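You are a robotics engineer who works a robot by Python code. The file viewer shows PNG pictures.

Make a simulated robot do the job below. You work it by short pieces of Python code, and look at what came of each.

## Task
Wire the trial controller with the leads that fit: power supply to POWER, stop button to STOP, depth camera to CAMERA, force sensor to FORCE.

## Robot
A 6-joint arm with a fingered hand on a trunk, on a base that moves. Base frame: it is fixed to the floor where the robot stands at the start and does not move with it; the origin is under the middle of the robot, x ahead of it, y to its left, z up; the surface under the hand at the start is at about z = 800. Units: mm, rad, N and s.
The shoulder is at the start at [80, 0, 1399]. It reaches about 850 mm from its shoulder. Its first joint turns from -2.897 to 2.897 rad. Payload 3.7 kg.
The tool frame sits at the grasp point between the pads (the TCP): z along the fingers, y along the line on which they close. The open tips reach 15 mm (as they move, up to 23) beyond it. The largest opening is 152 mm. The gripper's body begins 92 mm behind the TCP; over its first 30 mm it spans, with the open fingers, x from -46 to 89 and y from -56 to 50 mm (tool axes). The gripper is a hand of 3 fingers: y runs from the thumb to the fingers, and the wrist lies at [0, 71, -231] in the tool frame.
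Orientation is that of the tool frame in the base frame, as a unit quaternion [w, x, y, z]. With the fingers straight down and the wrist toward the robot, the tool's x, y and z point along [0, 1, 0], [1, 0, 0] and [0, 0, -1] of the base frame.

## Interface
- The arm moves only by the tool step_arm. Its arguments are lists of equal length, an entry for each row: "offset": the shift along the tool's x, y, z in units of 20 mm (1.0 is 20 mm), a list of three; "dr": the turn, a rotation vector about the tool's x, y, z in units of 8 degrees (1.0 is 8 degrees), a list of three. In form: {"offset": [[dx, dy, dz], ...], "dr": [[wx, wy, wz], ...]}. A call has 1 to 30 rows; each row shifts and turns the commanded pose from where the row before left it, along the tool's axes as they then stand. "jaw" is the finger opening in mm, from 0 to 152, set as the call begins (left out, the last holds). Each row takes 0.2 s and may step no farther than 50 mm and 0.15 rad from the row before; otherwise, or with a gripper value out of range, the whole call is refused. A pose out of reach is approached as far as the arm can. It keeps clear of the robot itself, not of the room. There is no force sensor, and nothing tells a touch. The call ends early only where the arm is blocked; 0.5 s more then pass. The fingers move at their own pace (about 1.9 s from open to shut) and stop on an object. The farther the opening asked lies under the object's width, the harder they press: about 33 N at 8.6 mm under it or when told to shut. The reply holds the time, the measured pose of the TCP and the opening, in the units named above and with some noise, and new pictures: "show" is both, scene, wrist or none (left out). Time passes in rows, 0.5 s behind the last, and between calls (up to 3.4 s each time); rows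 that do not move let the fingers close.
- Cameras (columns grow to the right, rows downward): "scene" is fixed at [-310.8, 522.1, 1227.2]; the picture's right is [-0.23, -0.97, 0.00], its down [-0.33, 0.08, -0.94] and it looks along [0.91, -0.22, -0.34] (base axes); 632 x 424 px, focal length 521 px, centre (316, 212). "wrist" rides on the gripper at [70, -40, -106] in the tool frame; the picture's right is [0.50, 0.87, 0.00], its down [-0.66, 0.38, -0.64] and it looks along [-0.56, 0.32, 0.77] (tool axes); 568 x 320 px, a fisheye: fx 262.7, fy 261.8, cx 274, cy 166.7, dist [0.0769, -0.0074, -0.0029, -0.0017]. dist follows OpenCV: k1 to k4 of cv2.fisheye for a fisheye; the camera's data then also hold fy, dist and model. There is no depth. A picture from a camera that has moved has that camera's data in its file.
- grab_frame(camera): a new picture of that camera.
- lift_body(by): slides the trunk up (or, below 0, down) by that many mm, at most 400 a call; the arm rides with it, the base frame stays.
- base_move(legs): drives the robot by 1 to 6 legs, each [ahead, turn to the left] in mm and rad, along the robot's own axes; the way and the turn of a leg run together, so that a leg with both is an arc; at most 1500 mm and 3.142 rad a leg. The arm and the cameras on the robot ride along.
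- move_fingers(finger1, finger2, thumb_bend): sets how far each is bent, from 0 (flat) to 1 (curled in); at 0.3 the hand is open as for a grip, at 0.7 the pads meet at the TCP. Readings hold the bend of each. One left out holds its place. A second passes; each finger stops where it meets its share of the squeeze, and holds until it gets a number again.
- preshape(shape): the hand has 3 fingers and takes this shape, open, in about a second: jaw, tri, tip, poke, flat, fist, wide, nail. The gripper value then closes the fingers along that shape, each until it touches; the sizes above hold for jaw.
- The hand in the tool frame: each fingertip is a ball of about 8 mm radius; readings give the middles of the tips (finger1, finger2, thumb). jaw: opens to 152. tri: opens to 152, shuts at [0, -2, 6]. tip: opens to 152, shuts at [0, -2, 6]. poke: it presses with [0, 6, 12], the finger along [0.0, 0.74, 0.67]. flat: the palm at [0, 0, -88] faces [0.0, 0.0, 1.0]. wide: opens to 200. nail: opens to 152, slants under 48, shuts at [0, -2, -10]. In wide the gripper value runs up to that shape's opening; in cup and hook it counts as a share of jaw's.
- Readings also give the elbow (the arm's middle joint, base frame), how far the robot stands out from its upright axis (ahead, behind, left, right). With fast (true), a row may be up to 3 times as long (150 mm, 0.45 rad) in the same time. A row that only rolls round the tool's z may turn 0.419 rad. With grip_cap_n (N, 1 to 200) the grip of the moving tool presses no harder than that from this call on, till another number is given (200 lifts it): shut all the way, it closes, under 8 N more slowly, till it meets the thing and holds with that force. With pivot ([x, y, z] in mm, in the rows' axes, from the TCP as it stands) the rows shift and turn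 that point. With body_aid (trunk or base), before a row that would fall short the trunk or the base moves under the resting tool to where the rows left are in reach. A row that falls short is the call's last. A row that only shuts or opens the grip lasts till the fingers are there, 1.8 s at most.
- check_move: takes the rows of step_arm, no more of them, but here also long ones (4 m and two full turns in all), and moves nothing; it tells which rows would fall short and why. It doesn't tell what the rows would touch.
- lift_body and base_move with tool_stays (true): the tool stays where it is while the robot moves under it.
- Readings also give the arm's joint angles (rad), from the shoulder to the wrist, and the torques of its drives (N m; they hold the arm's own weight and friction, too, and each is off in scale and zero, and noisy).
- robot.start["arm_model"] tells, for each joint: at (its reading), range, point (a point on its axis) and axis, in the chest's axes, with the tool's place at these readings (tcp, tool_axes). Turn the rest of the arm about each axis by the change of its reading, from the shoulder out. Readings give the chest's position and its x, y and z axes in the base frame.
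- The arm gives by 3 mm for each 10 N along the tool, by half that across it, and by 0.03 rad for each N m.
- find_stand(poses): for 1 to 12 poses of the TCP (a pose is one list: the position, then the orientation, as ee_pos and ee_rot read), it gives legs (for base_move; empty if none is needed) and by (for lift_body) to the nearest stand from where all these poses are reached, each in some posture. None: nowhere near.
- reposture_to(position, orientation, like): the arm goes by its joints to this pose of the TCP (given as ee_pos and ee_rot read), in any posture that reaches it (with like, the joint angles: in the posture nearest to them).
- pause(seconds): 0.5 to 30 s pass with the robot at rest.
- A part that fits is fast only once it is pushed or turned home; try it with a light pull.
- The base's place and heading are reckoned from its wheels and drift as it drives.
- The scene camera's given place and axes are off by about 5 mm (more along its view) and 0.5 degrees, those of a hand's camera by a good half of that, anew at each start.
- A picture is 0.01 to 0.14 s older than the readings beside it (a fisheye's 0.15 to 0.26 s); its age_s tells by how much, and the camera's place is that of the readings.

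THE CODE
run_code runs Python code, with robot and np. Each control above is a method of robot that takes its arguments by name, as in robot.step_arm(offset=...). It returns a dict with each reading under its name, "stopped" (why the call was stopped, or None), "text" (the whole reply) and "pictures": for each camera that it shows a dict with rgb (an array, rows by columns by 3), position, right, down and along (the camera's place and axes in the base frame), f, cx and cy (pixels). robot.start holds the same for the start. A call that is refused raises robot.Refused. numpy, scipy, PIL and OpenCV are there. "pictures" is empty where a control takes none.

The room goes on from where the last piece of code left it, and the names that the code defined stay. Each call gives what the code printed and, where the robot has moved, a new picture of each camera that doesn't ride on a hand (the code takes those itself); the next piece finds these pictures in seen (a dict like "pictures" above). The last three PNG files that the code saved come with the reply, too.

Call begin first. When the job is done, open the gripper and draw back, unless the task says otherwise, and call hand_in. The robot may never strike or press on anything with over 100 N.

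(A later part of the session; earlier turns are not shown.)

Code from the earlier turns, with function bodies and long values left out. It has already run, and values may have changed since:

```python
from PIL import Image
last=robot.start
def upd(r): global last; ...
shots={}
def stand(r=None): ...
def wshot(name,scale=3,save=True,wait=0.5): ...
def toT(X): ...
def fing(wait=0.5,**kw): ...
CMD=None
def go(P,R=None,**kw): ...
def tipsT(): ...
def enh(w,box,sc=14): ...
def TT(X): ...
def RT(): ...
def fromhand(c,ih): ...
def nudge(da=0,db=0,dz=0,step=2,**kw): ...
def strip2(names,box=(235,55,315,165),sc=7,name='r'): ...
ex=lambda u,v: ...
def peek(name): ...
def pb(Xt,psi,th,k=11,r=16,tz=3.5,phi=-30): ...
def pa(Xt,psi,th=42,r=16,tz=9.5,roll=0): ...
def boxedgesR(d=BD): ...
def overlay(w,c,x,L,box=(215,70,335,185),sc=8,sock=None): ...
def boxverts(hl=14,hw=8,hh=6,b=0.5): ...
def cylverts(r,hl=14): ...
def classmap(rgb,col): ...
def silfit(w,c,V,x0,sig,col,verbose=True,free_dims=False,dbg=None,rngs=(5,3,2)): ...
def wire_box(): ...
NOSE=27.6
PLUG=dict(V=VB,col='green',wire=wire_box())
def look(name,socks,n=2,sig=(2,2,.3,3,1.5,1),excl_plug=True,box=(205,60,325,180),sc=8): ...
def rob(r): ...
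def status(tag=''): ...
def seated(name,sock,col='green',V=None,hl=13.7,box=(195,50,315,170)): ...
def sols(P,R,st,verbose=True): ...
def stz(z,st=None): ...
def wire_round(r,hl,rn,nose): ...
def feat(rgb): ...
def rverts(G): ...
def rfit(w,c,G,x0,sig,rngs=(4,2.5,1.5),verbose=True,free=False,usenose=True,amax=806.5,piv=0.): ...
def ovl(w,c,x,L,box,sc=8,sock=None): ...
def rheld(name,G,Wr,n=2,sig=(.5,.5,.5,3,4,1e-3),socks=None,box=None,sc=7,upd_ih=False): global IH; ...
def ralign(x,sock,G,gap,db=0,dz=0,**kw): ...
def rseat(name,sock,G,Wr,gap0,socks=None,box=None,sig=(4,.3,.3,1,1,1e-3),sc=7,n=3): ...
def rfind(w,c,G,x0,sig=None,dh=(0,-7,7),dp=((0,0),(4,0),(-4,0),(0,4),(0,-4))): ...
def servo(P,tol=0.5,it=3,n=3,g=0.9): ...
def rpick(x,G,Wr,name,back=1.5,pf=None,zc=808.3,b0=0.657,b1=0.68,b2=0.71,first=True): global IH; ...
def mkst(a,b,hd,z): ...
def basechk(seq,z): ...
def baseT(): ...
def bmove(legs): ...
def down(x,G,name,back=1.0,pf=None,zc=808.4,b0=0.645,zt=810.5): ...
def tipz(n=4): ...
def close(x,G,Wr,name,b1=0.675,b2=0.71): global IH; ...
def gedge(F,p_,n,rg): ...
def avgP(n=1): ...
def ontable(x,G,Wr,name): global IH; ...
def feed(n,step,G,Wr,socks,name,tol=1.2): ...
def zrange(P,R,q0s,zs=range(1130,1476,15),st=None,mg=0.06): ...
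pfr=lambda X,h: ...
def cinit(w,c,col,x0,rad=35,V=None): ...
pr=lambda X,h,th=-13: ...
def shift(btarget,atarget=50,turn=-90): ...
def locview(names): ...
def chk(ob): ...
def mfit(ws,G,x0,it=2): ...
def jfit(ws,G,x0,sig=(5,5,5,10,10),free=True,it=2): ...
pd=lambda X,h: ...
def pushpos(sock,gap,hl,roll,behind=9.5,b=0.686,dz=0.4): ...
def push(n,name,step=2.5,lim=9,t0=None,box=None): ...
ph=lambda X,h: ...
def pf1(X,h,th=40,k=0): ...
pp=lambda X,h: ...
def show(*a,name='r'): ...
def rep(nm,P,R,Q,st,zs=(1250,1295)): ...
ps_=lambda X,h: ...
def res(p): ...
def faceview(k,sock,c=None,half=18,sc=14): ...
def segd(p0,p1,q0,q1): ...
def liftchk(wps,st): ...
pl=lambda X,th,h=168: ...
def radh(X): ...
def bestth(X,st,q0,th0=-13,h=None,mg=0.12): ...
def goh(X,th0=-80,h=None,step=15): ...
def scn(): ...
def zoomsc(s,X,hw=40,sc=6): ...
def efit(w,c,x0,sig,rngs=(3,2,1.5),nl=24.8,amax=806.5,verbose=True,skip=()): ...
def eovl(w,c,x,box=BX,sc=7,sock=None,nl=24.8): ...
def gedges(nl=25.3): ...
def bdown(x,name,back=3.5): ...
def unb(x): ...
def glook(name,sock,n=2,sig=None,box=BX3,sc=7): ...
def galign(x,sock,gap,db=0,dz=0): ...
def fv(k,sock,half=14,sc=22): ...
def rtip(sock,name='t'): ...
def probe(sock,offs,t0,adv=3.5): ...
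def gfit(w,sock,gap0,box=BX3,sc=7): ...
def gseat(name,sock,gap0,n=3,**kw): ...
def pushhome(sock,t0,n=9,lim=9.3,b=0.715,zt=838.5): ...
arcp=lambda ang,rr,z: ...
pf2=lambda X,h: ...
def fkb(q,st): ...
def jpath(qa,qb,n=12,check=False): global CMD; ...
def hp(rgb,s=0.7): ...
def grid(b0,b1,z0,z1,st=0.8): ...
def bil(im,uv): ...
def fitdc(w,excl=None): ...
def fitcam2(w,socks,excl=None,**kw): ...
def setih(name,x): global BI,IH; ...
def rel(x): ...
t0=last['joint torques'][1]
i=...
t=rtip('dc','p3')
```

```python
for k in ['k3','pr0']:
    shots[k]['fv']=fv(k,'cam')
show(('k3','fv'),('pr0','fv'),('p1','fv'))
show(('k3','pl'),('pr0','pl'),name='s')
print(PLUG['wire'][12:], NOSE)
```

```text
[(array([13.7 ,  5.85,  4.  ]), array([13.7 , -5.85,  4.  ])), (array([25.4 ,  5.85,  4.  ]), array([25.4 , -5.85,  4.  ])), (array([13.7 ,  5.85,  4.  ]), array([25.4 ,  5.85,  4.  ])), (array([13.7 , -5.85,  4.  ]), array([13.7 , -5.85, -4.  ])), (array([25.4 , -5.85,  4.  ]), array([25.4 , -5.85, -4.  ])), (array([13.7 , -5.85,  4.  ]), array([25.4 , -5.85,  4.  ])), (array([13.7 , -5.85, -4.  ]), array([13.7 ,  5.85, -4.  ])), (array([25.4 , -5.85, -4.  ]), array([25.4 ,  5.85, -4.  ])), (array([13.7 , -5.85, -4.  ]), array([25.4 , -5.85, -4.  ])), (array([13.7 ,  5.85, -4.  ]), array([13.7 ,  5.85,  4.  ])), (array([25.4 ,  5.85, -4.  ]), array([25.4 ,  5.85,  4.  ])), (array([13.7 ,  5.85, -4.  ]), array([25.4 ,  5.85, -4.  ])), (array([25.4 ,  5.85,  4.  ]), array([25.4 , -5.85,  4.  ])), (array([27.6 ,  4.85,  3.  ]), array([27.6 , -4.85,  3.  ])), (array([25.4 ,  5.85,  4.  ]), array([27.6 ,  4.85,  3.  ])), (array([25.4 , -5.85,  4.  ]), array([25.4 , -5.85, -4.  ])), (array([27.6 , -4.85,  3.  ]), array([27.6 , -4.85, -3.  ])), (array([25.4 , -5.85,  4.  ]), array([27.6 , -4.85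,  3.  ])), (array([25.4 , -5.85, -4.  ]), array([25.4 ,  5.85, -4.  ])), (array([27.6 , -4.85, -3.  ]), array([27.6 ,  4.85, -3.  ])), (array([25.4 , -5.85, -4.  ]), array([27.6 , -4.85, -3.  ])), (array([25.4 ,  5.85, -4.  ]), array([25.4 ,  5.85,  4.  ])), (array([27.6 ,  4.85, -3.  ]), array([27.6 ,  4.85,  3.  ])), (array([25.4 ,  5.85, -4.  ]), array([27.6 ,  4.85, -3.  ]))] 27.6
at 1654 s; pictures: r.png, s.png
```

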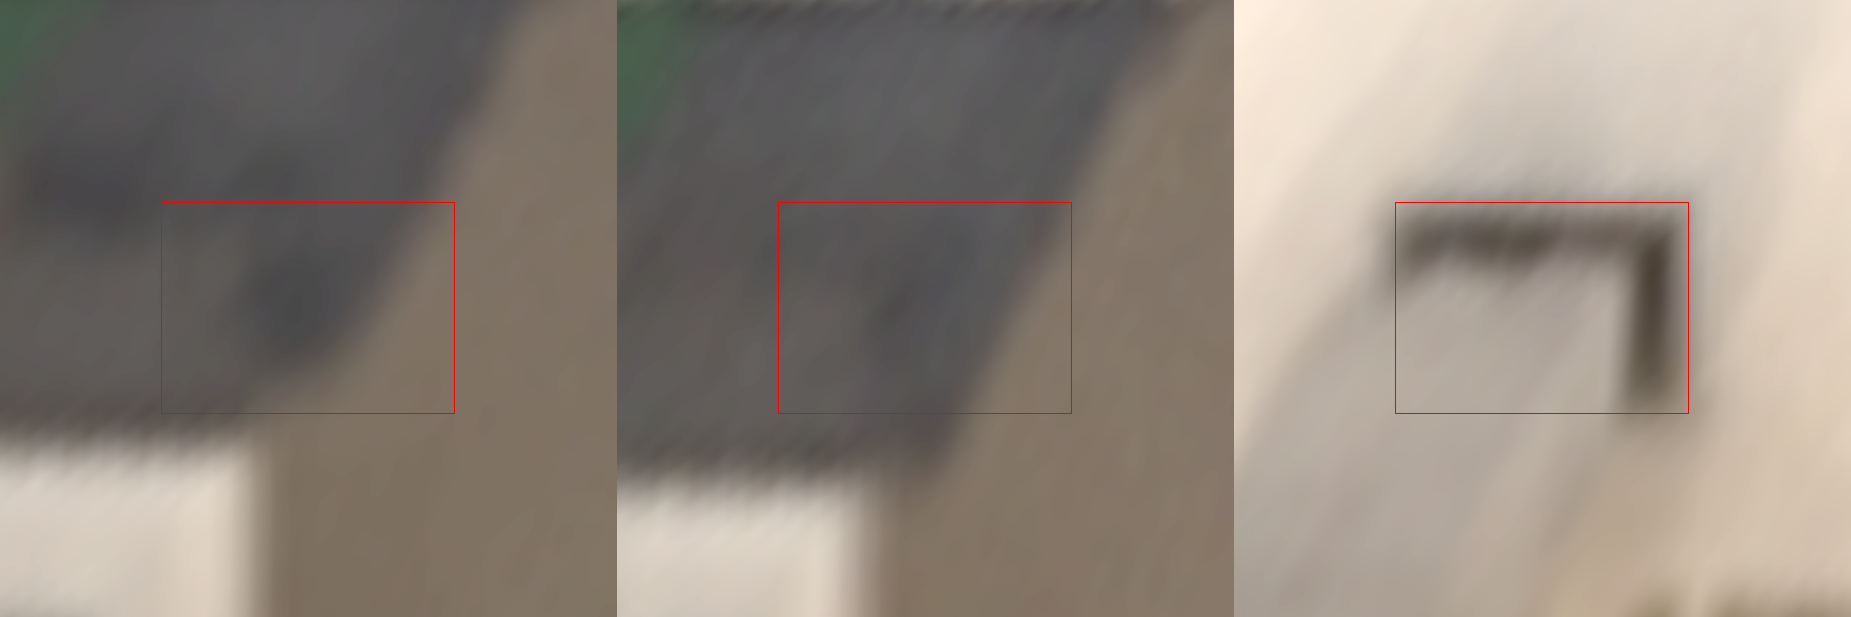

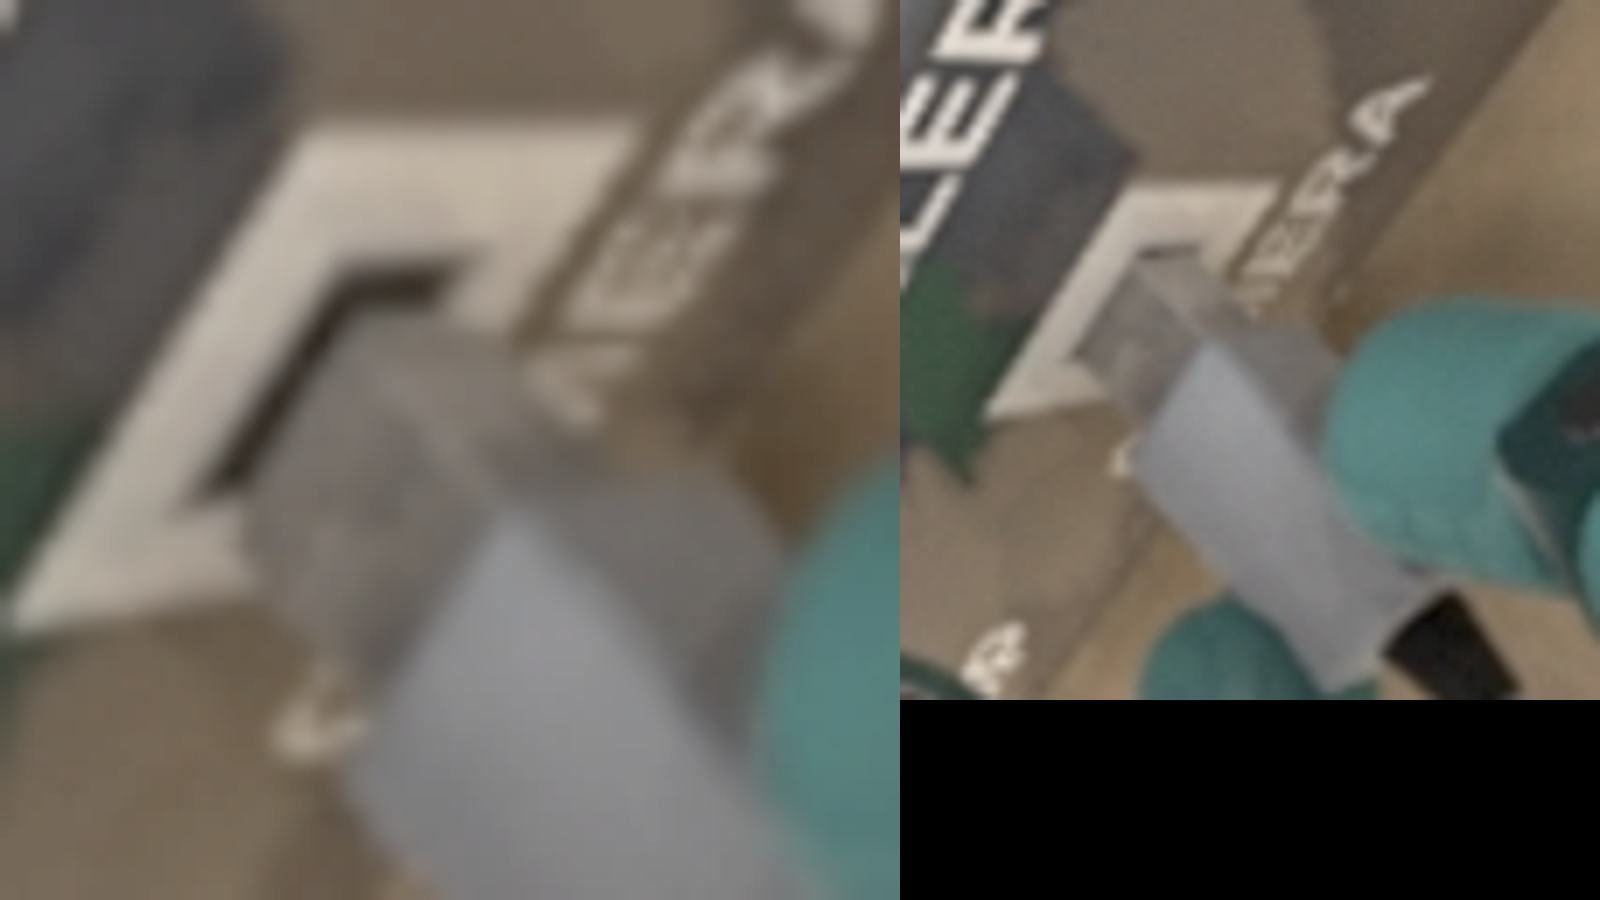

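```python
nudge(-1.8)
t=rtip('dc');print(t)
nudge(0,-1.5-t[1],3.4-t[2])
t=rtip('dc');print(t)
t0=18.1
for i in range(3):
    nudge(1.6)
    t=rtip('dc','p%d'%i);print(t.round(2),'dT',round(last['joint torques'][1]-t0,2),last['joint torques'])
    shots['p%d'%i]['fv']=fv('p%d'%i,'dc')
    if last['joint torques'][1]-t0>2.5: break
show(*[('p%d'%k,'fv') for k in range(i+1)])
show(('p%d'%i,'pl'),name='s')
```

```text
[-2.03 -0.64  1.61]
[-2.59 -1.64  3.77]
[-0.83 -1.45  3.81] dT 0.01 [-0.47, 18.11, 1.71, 8.34, 0.37, -0.28, 0.0]
[ 0.51 -1.14  3.9 ] dT 0.1 [-0.33, 18.2, 1.35, 8.22, 0.42, -0.33, -0.01]
[ 2.01 -1.94  3.56] dT 1.31 [-0.44, 19.41, 1.54, 8.7, 0.37, -0.37, -0.09]
at 1659 s; pictures: scene, r.png, s.png
```

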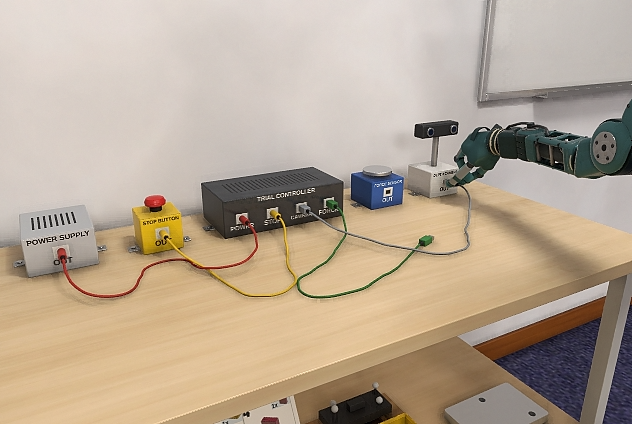

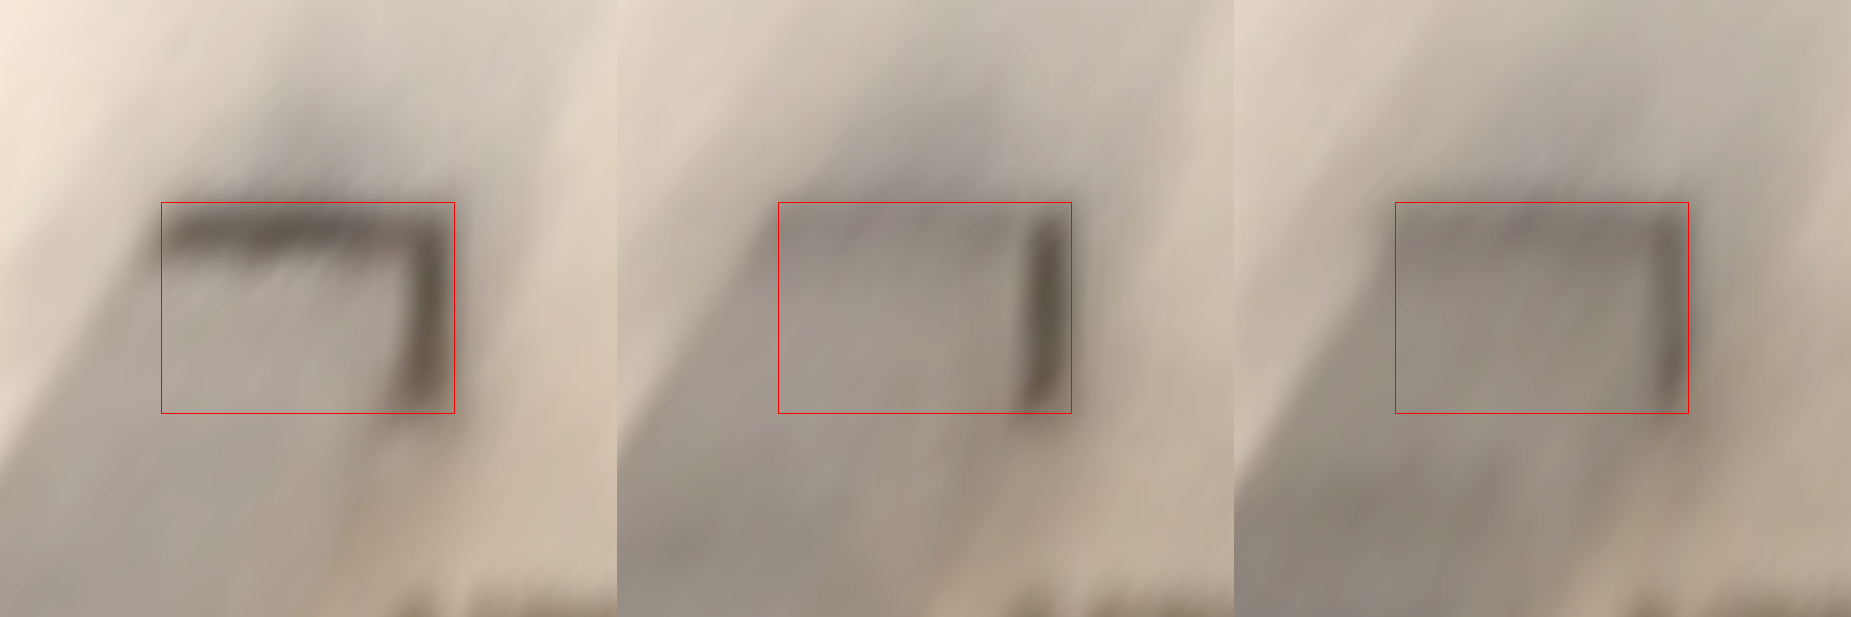

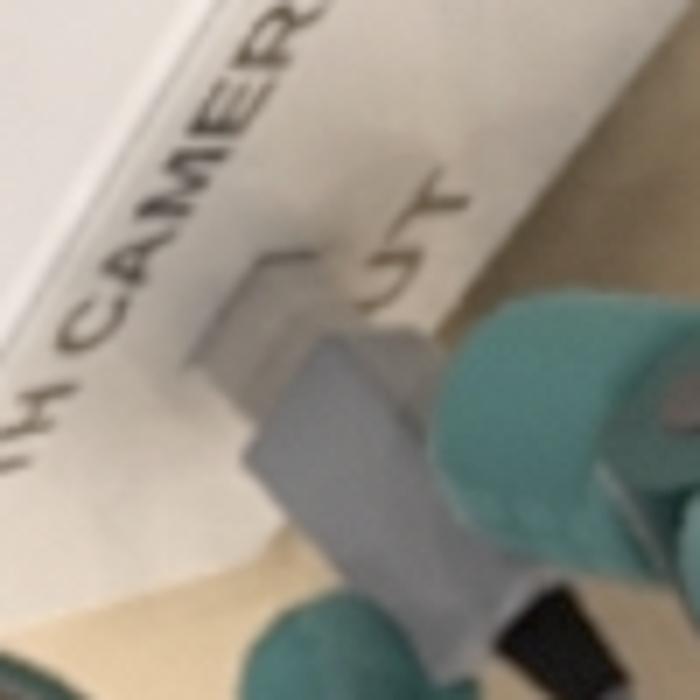

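```python
for i in range(7):
    nudge(2.5,0,0.1)
    t=rtip('dc','f%d'%i);d=last['joint torques'][1]-t0
    print(t.round(2),'dT',round(d,2),last['joint torques'],np.array(last['fingertips'])[:2].ravel())
    if d>5.8: break
show(('f%d'%max(0,i-1),'pl'),('f%d'%i,'pl'))
```

```text
[ 3.34 -2.14  4.38] dT 2.05 [-0.91, 20.15, 1.59, 8.69, 0.48, -0.39, -0.04] [ 14.3   8.4  10.2 -14.1   8.3   9. ]
[ 6.23 -1.87  4.1 ] dT 2.81 [-1.12, 20.91, 1.36, 8.87, 0.44, -0.35, 0.02] [ 14.3   8.4  10.2 -14.1   8.3   9. ]
[ 7.25 -1.83  4.09] dT 5.19 [-1.91, 23.29, 1.15, 9.75, 0.62, -0.35, 0.03] [ 14.3   8.4  10.2 -14.1   8.3   9. ]
[ 8.55 -2.22  3.39] dT 6.36 [-1.83, 24.46, 1.5, 9.74, 0.68, -0.49, -0.14] [ 14.5   7.6   9.2 -14.1   8.3   9. ]
at 1664 s; pictures: scene, r.png
```

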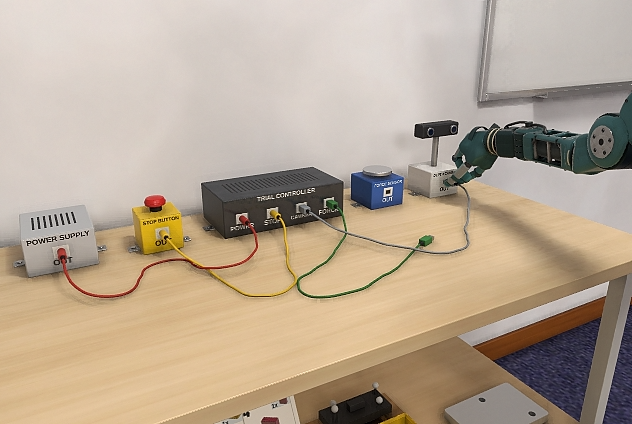

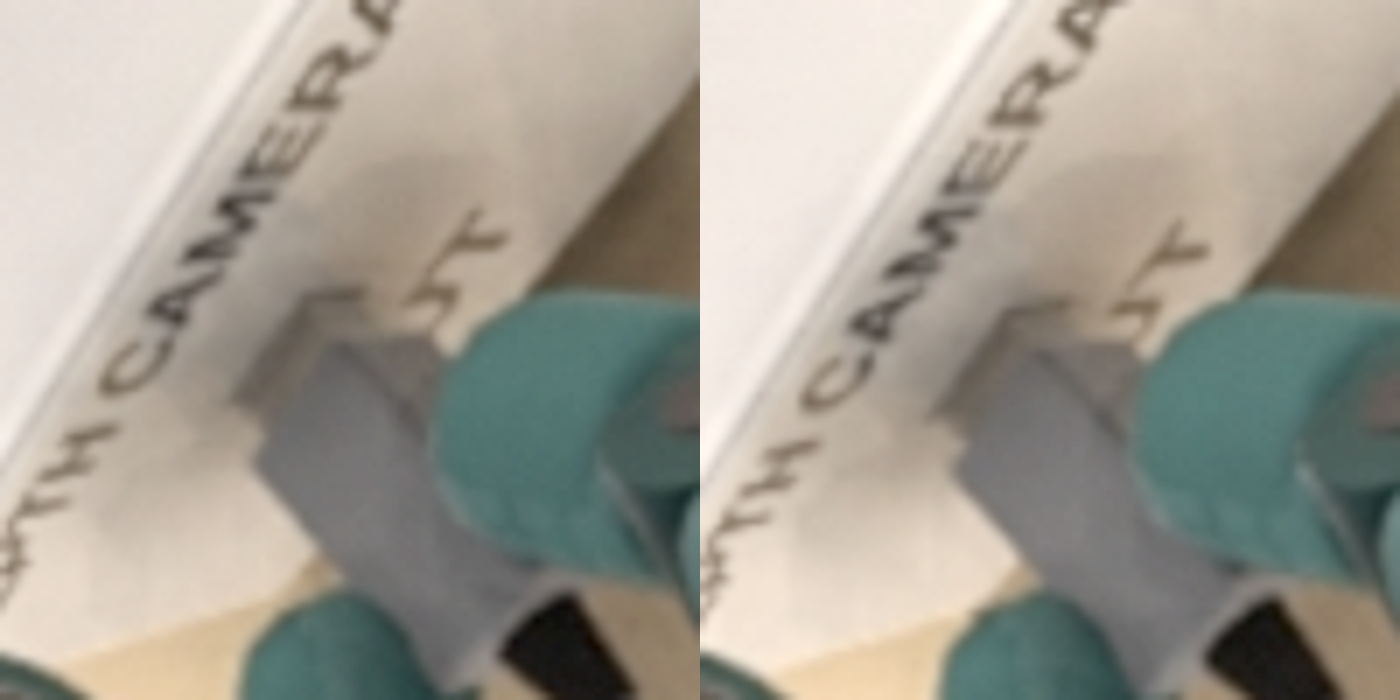

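```python
for i in range(4,6):
    nudge(2.0,0.2,-0.2)
    t=rtip('dc','f%d'%i);d=last['joint torques'][1]-t0
    print(t.round(2),'dT',round(d,2),last['joint torques'],np.array(last['fingertips'])[:2].ravel())
    if d>7.2: break
show(('f3','pl'),('f%d'%i,'pl'))
```

```text
[10.14 -2.39  3.42] dT 6.18 [-1.87, 24.28, 1.51, 9.5, 0.66, -0.33, -0.07] [ 14.5   7.6   9.2 -14.1   8.3   9. ]
[12.84 -2.23  3.43] dT 6.07 [-1.84, 24.17, 1.3, 10.19, 0.75, -0.26, -0.05] [ 13.3   9.2   9.1 -13.1   7.8   9.3]
at 1666 s; pictures: scene, r.png
```

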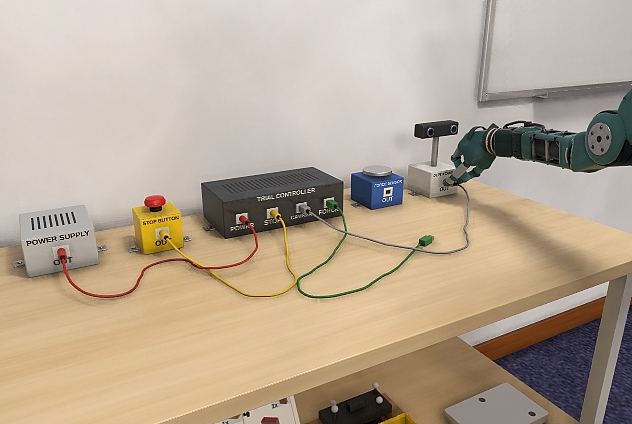

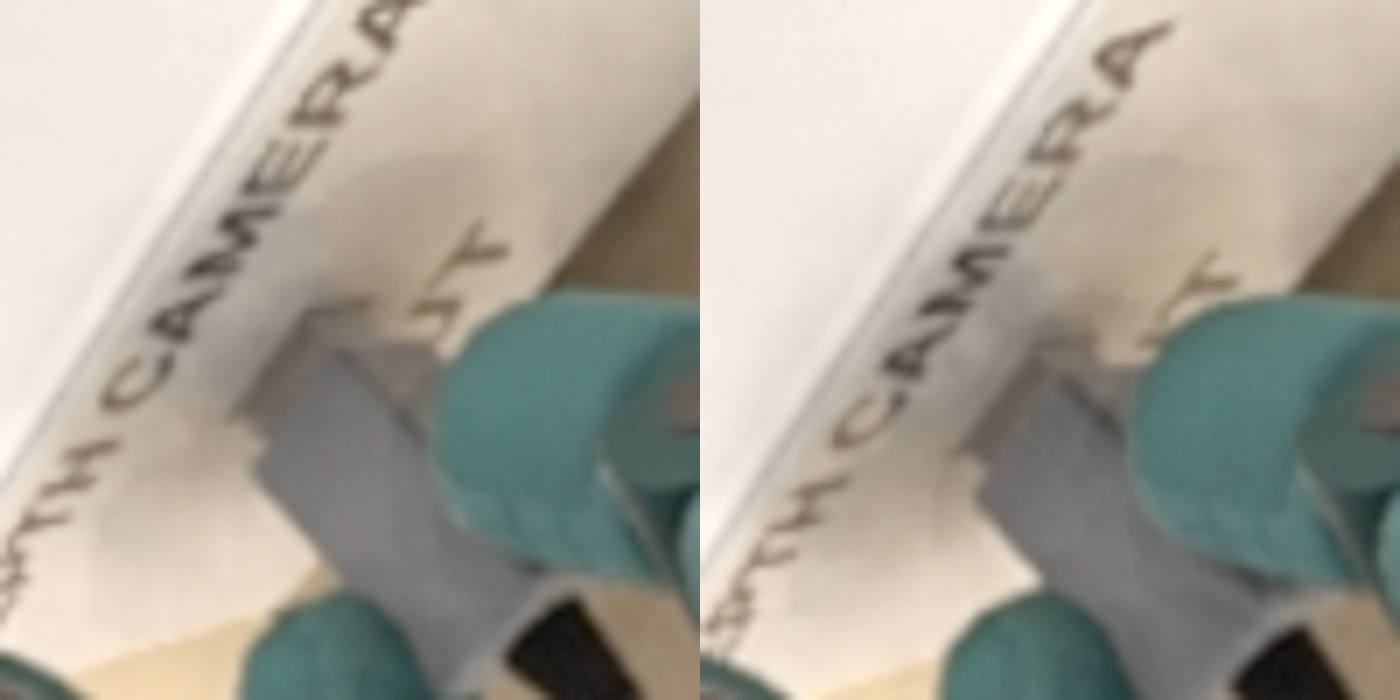

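```python
nudge(-3,0.3,-0.8);status()
fing(finger1=0.6,finger2=0.6);status()
w,c,xs=gseat('g0','dc',5.5)
show(('g0','ov'),('g0','pl'))
```

```text
tcp [ 786.2 -327.3  857.8] cmd [ 786.  -325.1  859.2] tips [ 786.2 -340.6  844.9  785.9 -314.2  845.7] tq [-1.45, 22.06, 1.4, 9.17, 0.62, -0.26, -0.07]
bend [0.6, 0.6, 1.0] tips [[22.9, 13.8, 5.2], [-23.0, 13.6, 5.5], [-0.4, 30.1, -40.0]] r [26.74 26.72 30.1 ]
 tcp [ 786.7 -325.3  859.2] cmd [ 786.  -325.1  859.2] tips [ 781.2 -348.5  846.1  779.2 -302.6  846. ] tq [-0.54, 19.05, 1.49, 8.01, 0.41, -0.17, 0.02]
(1863, 0.061, array([ 0.49, -0.52,  0.53])) gap 5.04 [-18.6  -0.   -0. ] [ 0.  0. -0.]
at 1669 s; pictures: scene, r.png
```

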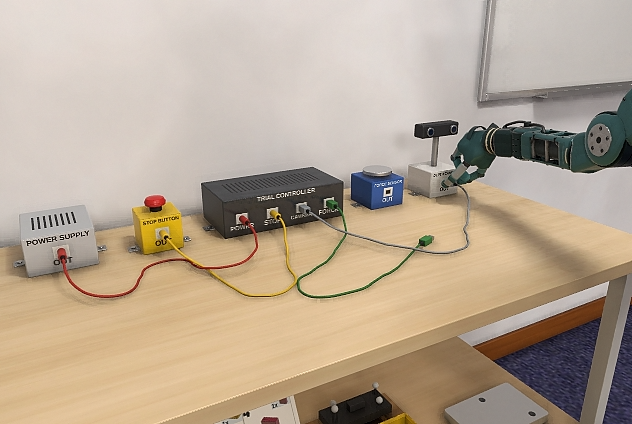

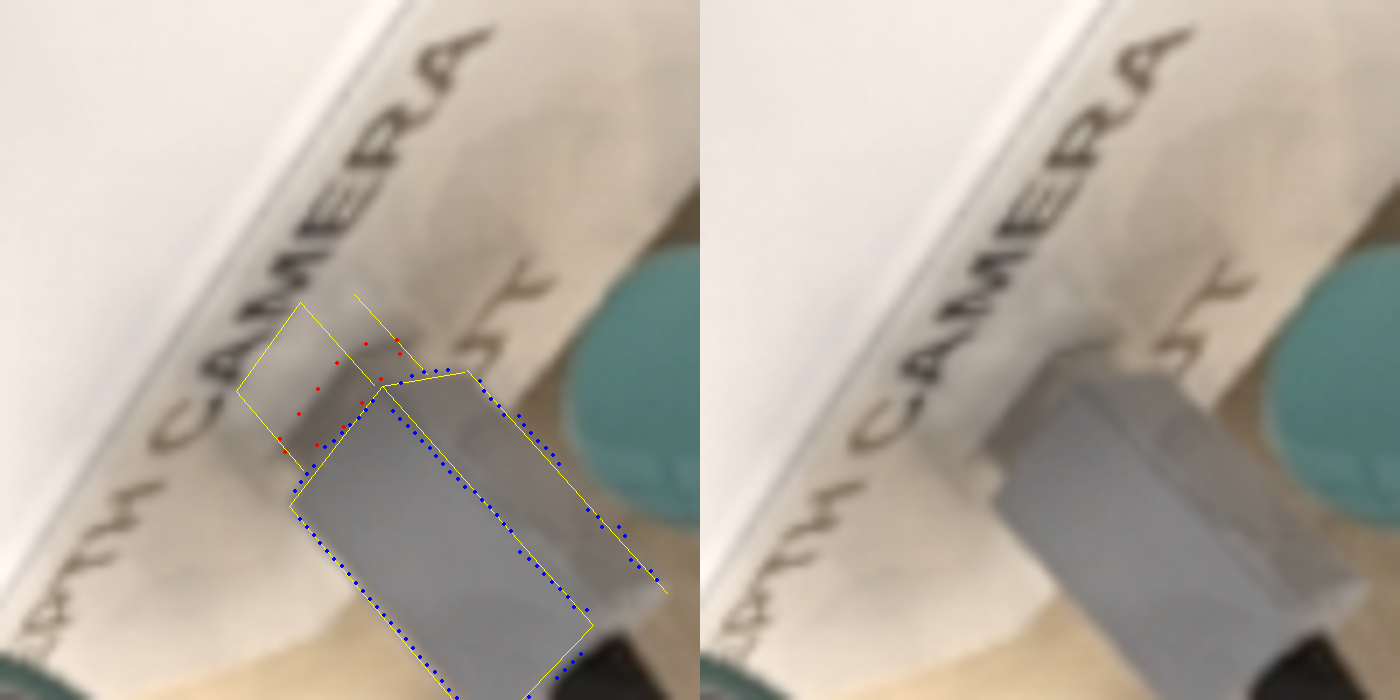

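```python
gap=5.0
P,R=pa((807.4-gap-27.2-9.5,-325.7,838.8),0,r=11,tz=6)
nudge(-14,0,0,step=5)
go(P,R,free=False,step=3)
print(servo(P));status()
w=wshot('g1',save=False,wait=0.5);w['pl']=enh(w,(200,30,360,190),5)
t0=np.mean([upd(robot.pause(seconds=0.5))['joint torques'][1] for k in range(3)]);print(t0)
fing(finger1=0.695,finger2=0.695);status()
w=wshot('g2',save=False,wait=0.5);w['pl']=enh(w,(200,30,360,190),5)
show(('g1','pl'),('g2','pl'))
```

```text
at [ 766.9 -327.4  846.3] err [ 1.1 -1.7 -0.6] aerr [ 0.1 -0.2 -0.1] q [ 0.3   0.5   0.    0.99 -1.77  0.3  -1.4 ]
[ 0.35 -0.2  -0.96]
 tcp [ 764.4 -325.8  847.9] cmd [ 765.  -325.3  846.1] tips [ 757.6 -348.6  834.8  758.1 -302.7  834.7] tq [-0.68, 18.37, 1.56, 7.86, 0.35, -0.33, -0.08]
17.64333333333333
bend [0.69, 0.69, 1.0] tips [[8.0, 4.2, 5.6], [-8.6, 4.3, 5.5], [0.3, 29.5, -42.0]] r [ 9.04  9.62 29.5 ]
 tcp [ 765.1 -327.   844.9] cmd [ 765.  -325.3  846.1] tips [ 765.7 -334.9  837.9  765.6 -318.3  837.9] tq [-0.84, 19.83, 1.7, 8.83, 0.44, -0.28, -0.05]
at 1679 s; pictures: scene, r.png
```

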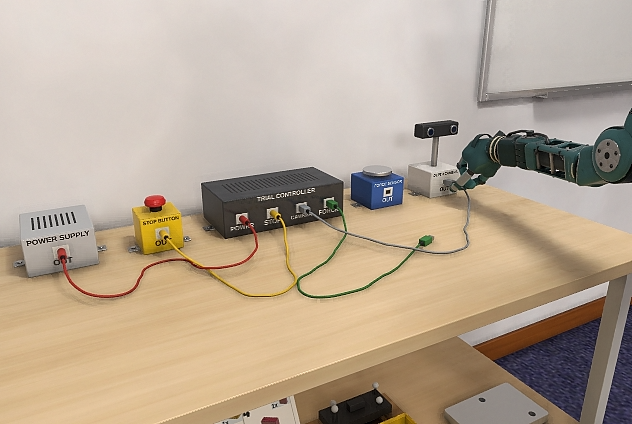

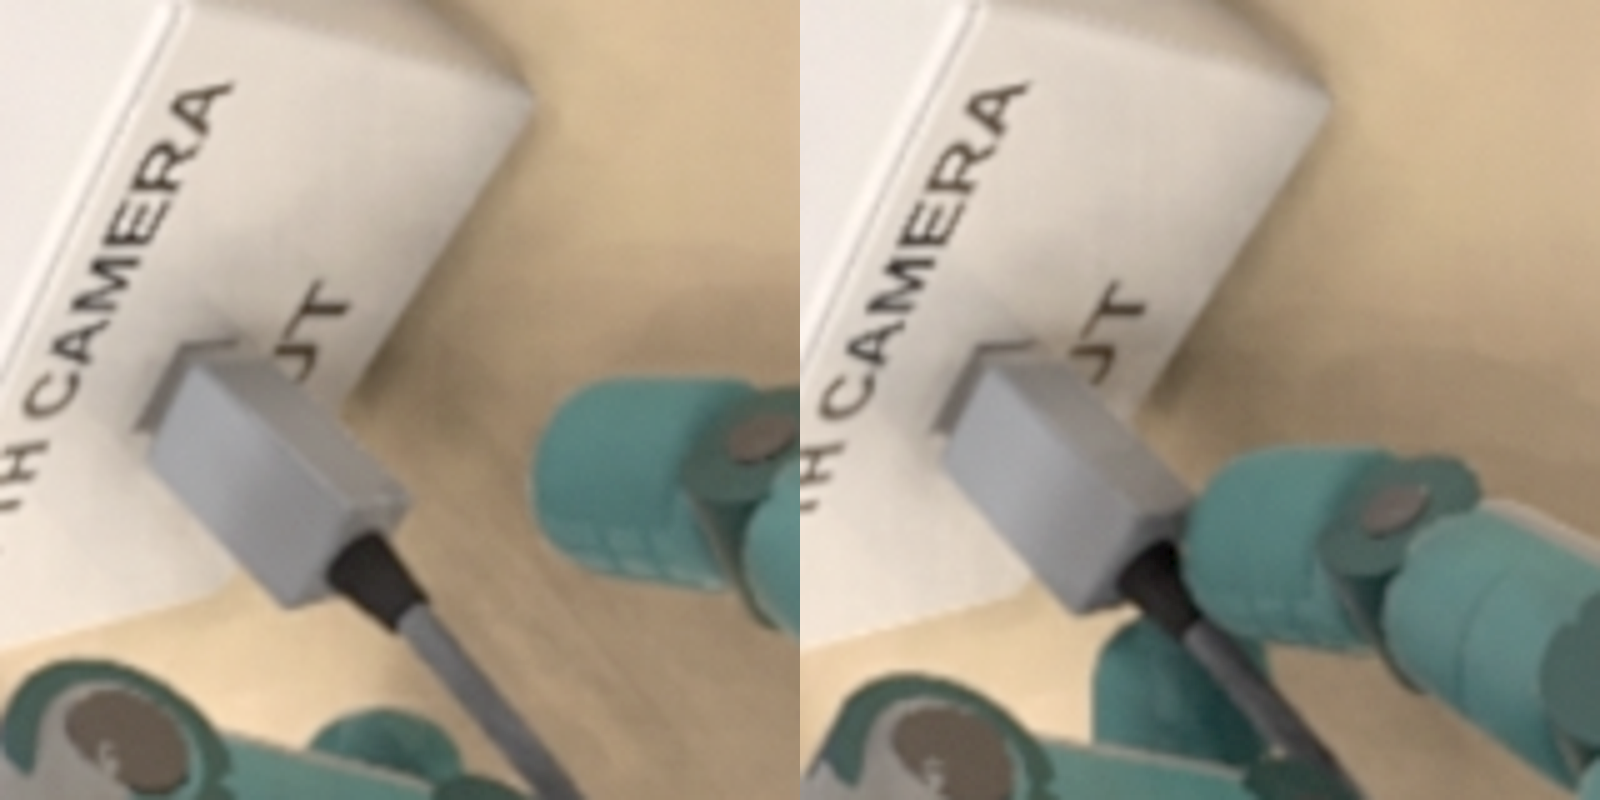

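```python
pushhome('dc',17.9)
w=wshot('g3',save=False,wait=0.5);w['pl']=enh(w,(200,30,360,190),5)
show(('g2','pl'),('g3','pl'))
```

```text
bend [0.7, 0.69, 1.0] tips [[6.8, 3.6, 6.2], [-8.0, 4.5, 6.8], [-0.4, 30.1, -40.3]] r [ 7.69  9.18 30.1 ]
 tcp [ 764.3 -326.   845.3] cmd [ 765.  -325.3  846.1] tips [ 765.8 -332.8  838.3  765.5 -318.   837.2] tq [-0.96, 20.73, 1.56, 9.03, 0.46, -0.38, -0.03]
cmd [ 767.5 -325.4  846.4] tips [ 767.8 -326.4  836.6] [ 3.9  2.1  4.  -6.2  3.1  6.7] dT 8.8
cmd [ 770.  -325.1  847.1] tips [ 767.6 -326.1  837.2] [10.7  6.   6.9 -7.3  5.6  5.4] dT 5.3
cmd [ 772.5 -325.   847.8] tips [ 768.4 -324.4  837.2] [ 7.6  4.3  5.  -8.7  3.9  6.9] dT 9.7
at 1683 s; pictures: scene, r.png
```

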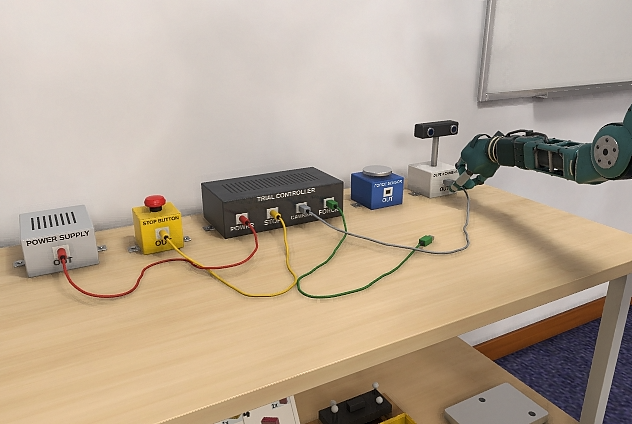

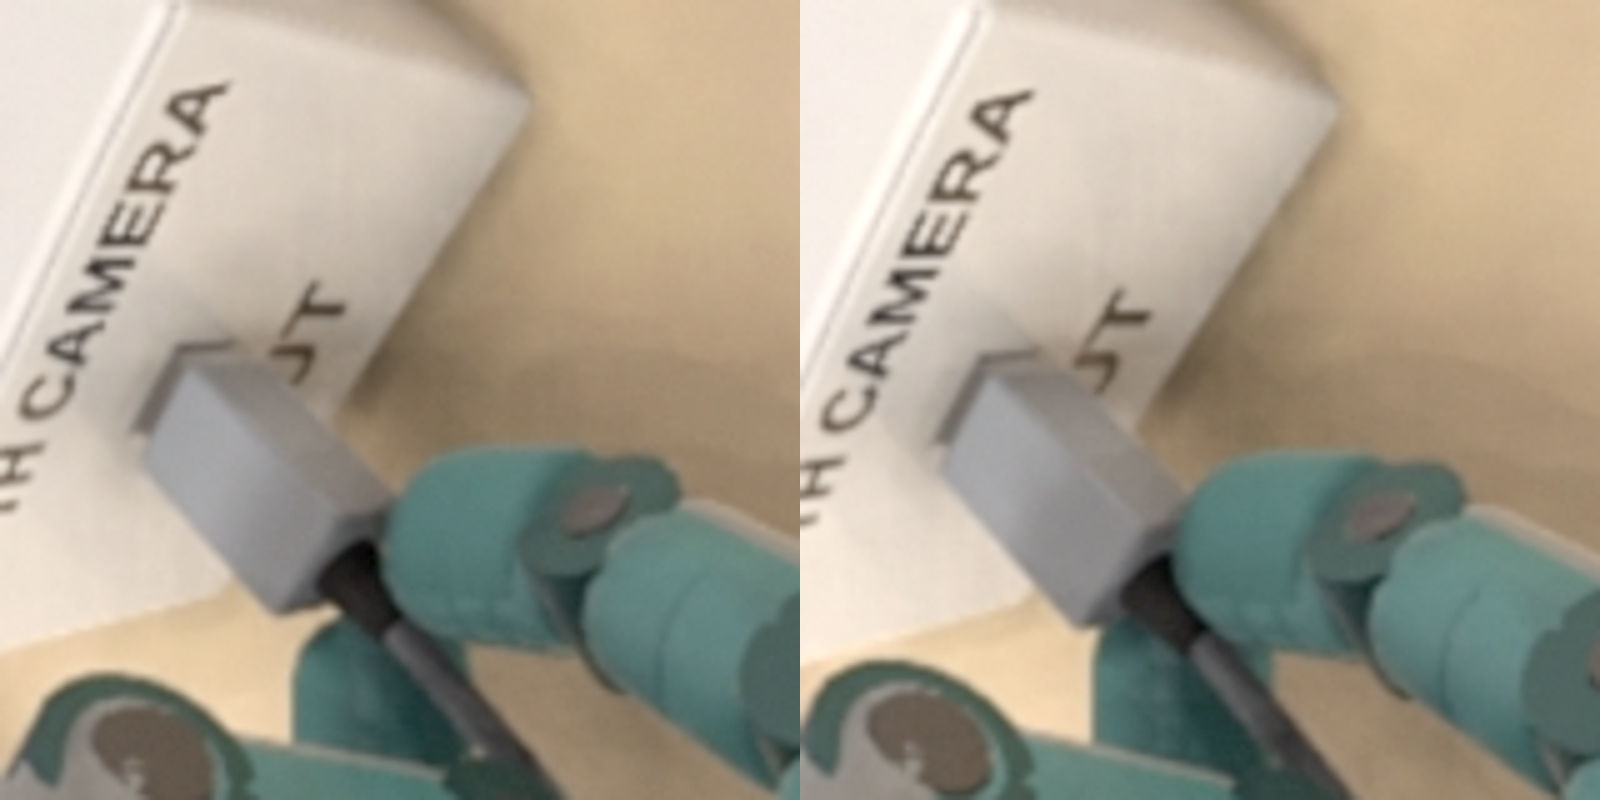

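```python
status()
for i in range(5):
    tp=tipsT()[:2].mean(0)
    nudge(1.8,np.clip(0.4*(-325.7-tp[1]),-.5,.5),np.clip(0.5*(838.5-tp[2]),-.7,.7),step=3);d=last['joint torques'][1]-17.9
    print('cmd',toT(CMD[0]).round(1),'tips',tipsT()[:2].mean(0).round(1),np.array(last['fingertips'])[:2].ravel(),'dT',round(d,1))
    if d>13 or abs(last['fingertips'][0][0]-last['fingertips'][1][0])>22.5: break
w=wshot('g4',save=False,wait=0.5);w['pl']=enh(w,(200,30,360,190),5);status()
show(('g3','pl'),('g4','pl'))
```

```text
tcp [ 767.7 -325.2  844. ] cmd [ 772.5 -325.   847.8] tips [ 768.3 -331.7  836.4  768.8 -317.5  836.5] tq [-1.42, 27.14, 1.56, 12.15, 0.7, -0.62, -0.09]
cmd [ 774.3 -325.4  848.5] tips [ 769.8 -326.7  835.2] [ 7.9  4.   5.8 -7.7  5.1  6.4] dT 10.9
cmd [ 776.1 -325.   849.2] tips [ 769.8 -325.   837.8] [ 8.   4.4  5.  -7.5  4.4  4.8] dT 14.0
 tcp [ 769.8 -327.3  844.8] cmd [ 776.1 -325.   849.2] tips [ 769.8 -335.3  838.1  770.3 -319.   838.6] tq [-1.82, 31.68, 1.21, 13.57, 0.99, -0.81, -0.2]
at 1684 s; pictures: scene, r.png
```

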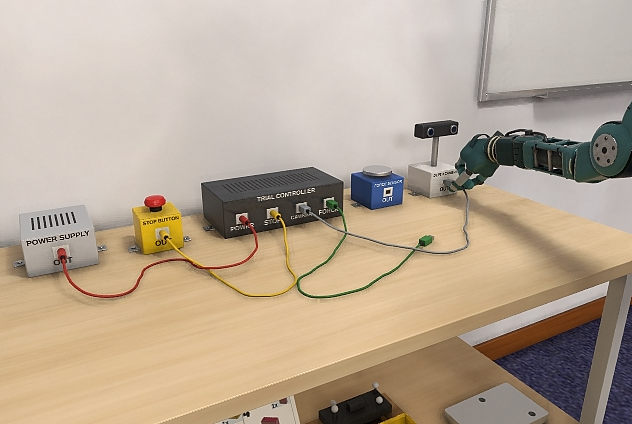

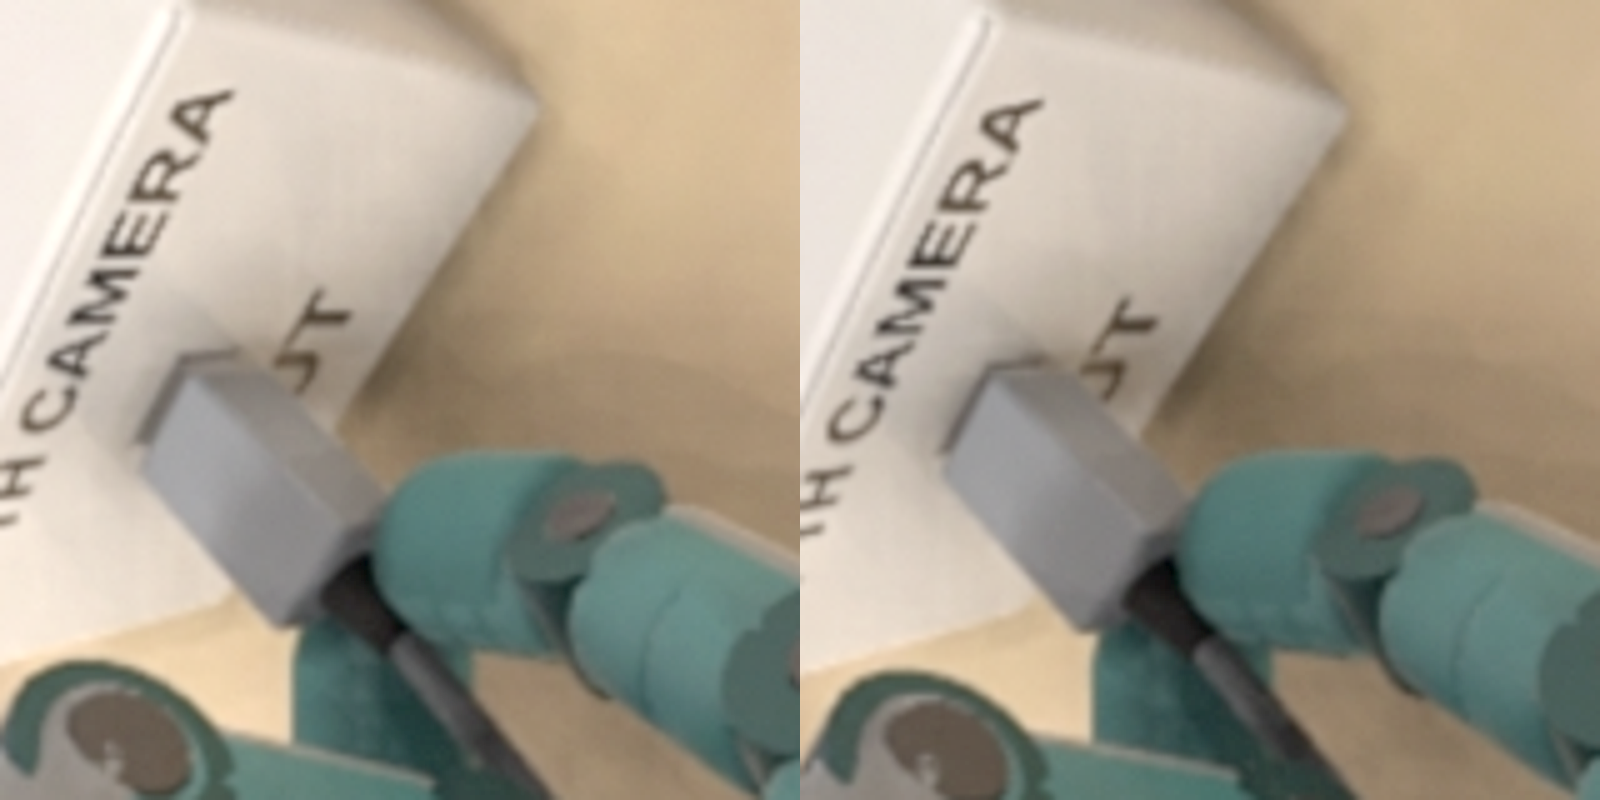

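```python
def force(tq0,n=3):
    st=stand();q=np.array(last['joint angles'],float)
    tq=np.mean([upd(robot.pause(seconds=0.5))['joint torques'] for k in range(n)],0)
    P,R=fkb(q,st);tl=np.array(last['fingertips'])[:2].mean(0);J=[]
    for j in range(7):
        q2=q.copy();q2[j]+=1e-4;P2,R2=fkb(q2,st);J.append((P2+R2@tl-P-R@tl)/1e-4/1000)
    J=np.array(J);wt=np.array([1/.3,1/.4,1/.2,1/.25,1/.06,1/.06,1/.05])
    F=np.linalg.lstsq(J*wt[:,None],(tq-tq0)*wt,rcond=None)[0]
    print('dtq',(tq-tq0).round(2),'F(T)',(RT().T@F).round(1),'res',((tq-tq0)-J@F).round(2));return RT().T@F
TQ0=np.array([-0.6,17.9,1.5,8.0,0.36,-0.3,-0.05])
force(TQ0)
status()
```

```text
dtq [-1.29 13.62 -0.13  5.91  0.56 -0.47 -0.06] F(T) [17.7 -1.1  5.7] res [ 0.31  1.71 -0.13 -0.06 -0.33  0.18  0.05]
 tcp [ 769.8 -327.4  844.8] cmd [ 776.1 -325.   849.2] tips [ 769.8 -335.4  838.1  770.3 -319.1  838.6] tq [-1.79, 31.36, 1.55, 14.1, 0.92, -0.76, -0.12]
at 1686 s; pictures: scene
```

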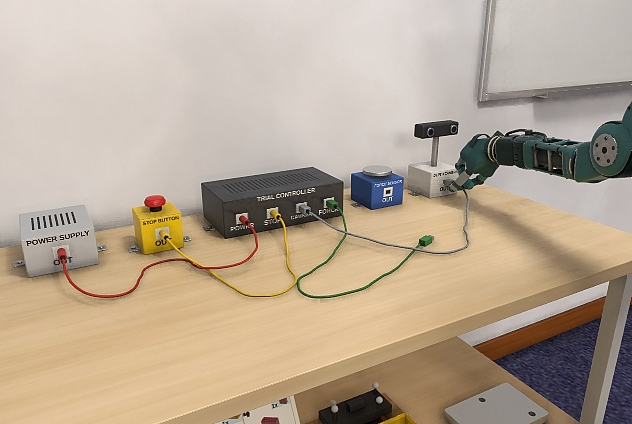

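```python
nudge(0.8,0,-2.0,step=1.5);F=force(TQ0,2);status()
for i in range(4):
    nudge(1.6,0,np.clip(-0.2*F[2],-1,0.5),step=3);F=force(TQ0,2);status()
    if F[0]>30 or abs(last['fingertips'][0][0]-last['fingertips'][1][0])>22.5: break
w=wshot('g5',save=False,wait=0.5);w['pl']=enh(w,(200,30,360,190),5)
show(('g4','pl'),('g5','pl'))
```

```text
dtq [-0.88 10.09  0.    4.41  0.39 -0.23 -0.06] F(T) [13.1 -0.9  4.2] res [ 0.25  1.21  0.   -0.07 -0.25  0.13  0.04]
 tcp [ 772.1 -325.6  844.3] cmd [ 776.9 -325.   847.2] tips [ 772.1 -333.6  837.6  772.3 -318.7  836.9] tq [-1.42, 28.24, 1.36, 11.97, 0.71, -0.54, -0.11]
dtq [-1.14 12.36 -0.12  4.96  0.44 -0.21 -0.11] F(T) [18.7 -1.4  3.2] res [ 0.42  1.53 -0.12 -0.17 -0.3   0.18  0.03]
 tcp [ 771.7 -326.3  842.2] cmd [ 778.5 -325.   846.3] tips [ 771.8 -334.3  835.5  771.9 -319.4  834.8] tq [-1.92, 30.45, 1.54, 13.08, 0.79, -0.49, -0.14]
dtq [-1.4  13.02 -0.04  4.86  0.46 -0.14 -0.1 ] F(T) [22.3 -1.5  1.5] res [ 0.53  1.62 -0.04 -0.27 -0.3   0.17  0.06]
 tcp [ 772.5 -326.9  841.4] cmd [ 780.1 -325.   845.7] tips [ 772.5 -334.9  834.7  772.7 -320.   834. ] tq [-1.88, 30.82, 1.48, 13.06, 0.81, -0.42, -0.13]
dtq [-1.77 14.58 -0.23  5.38  0.46 -0.15 -0.12] F(T) [26.  -1.8  0.8] res [ 0.49  1.87 -0.23 -0.22 -0.39  0.21  0.05]
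 tcp [ 772.  -325.9  840.7] cmd [ 781.7 -325.   845.4] tips [ 773.2 -332.6  832.6  773.3 -317.9  833. ] tq [-2.3, 32.65, 1.39, 13.44, 0.87, -0.46, -0.19]
dtq [-2.08 17.49  0.25  6.7   0.68 -0.03 -0.14] F(T) [29.4 -1.7  2.4] res [ 0.65  2.11  0.25 -0.37 -0.4   0.26  0.02]
 tcp [ 773.6 -326.9  840.8] cmd [ 783.3 -325.   845.2] tips [ 774.1 -333.2  834.   774.7 -318.8  832. ] tq [-2.98, 34.92, 1.74, 14.72, 0.98, -0.31, -0.17]
at 1694 s; pictures: scene, r.png
```

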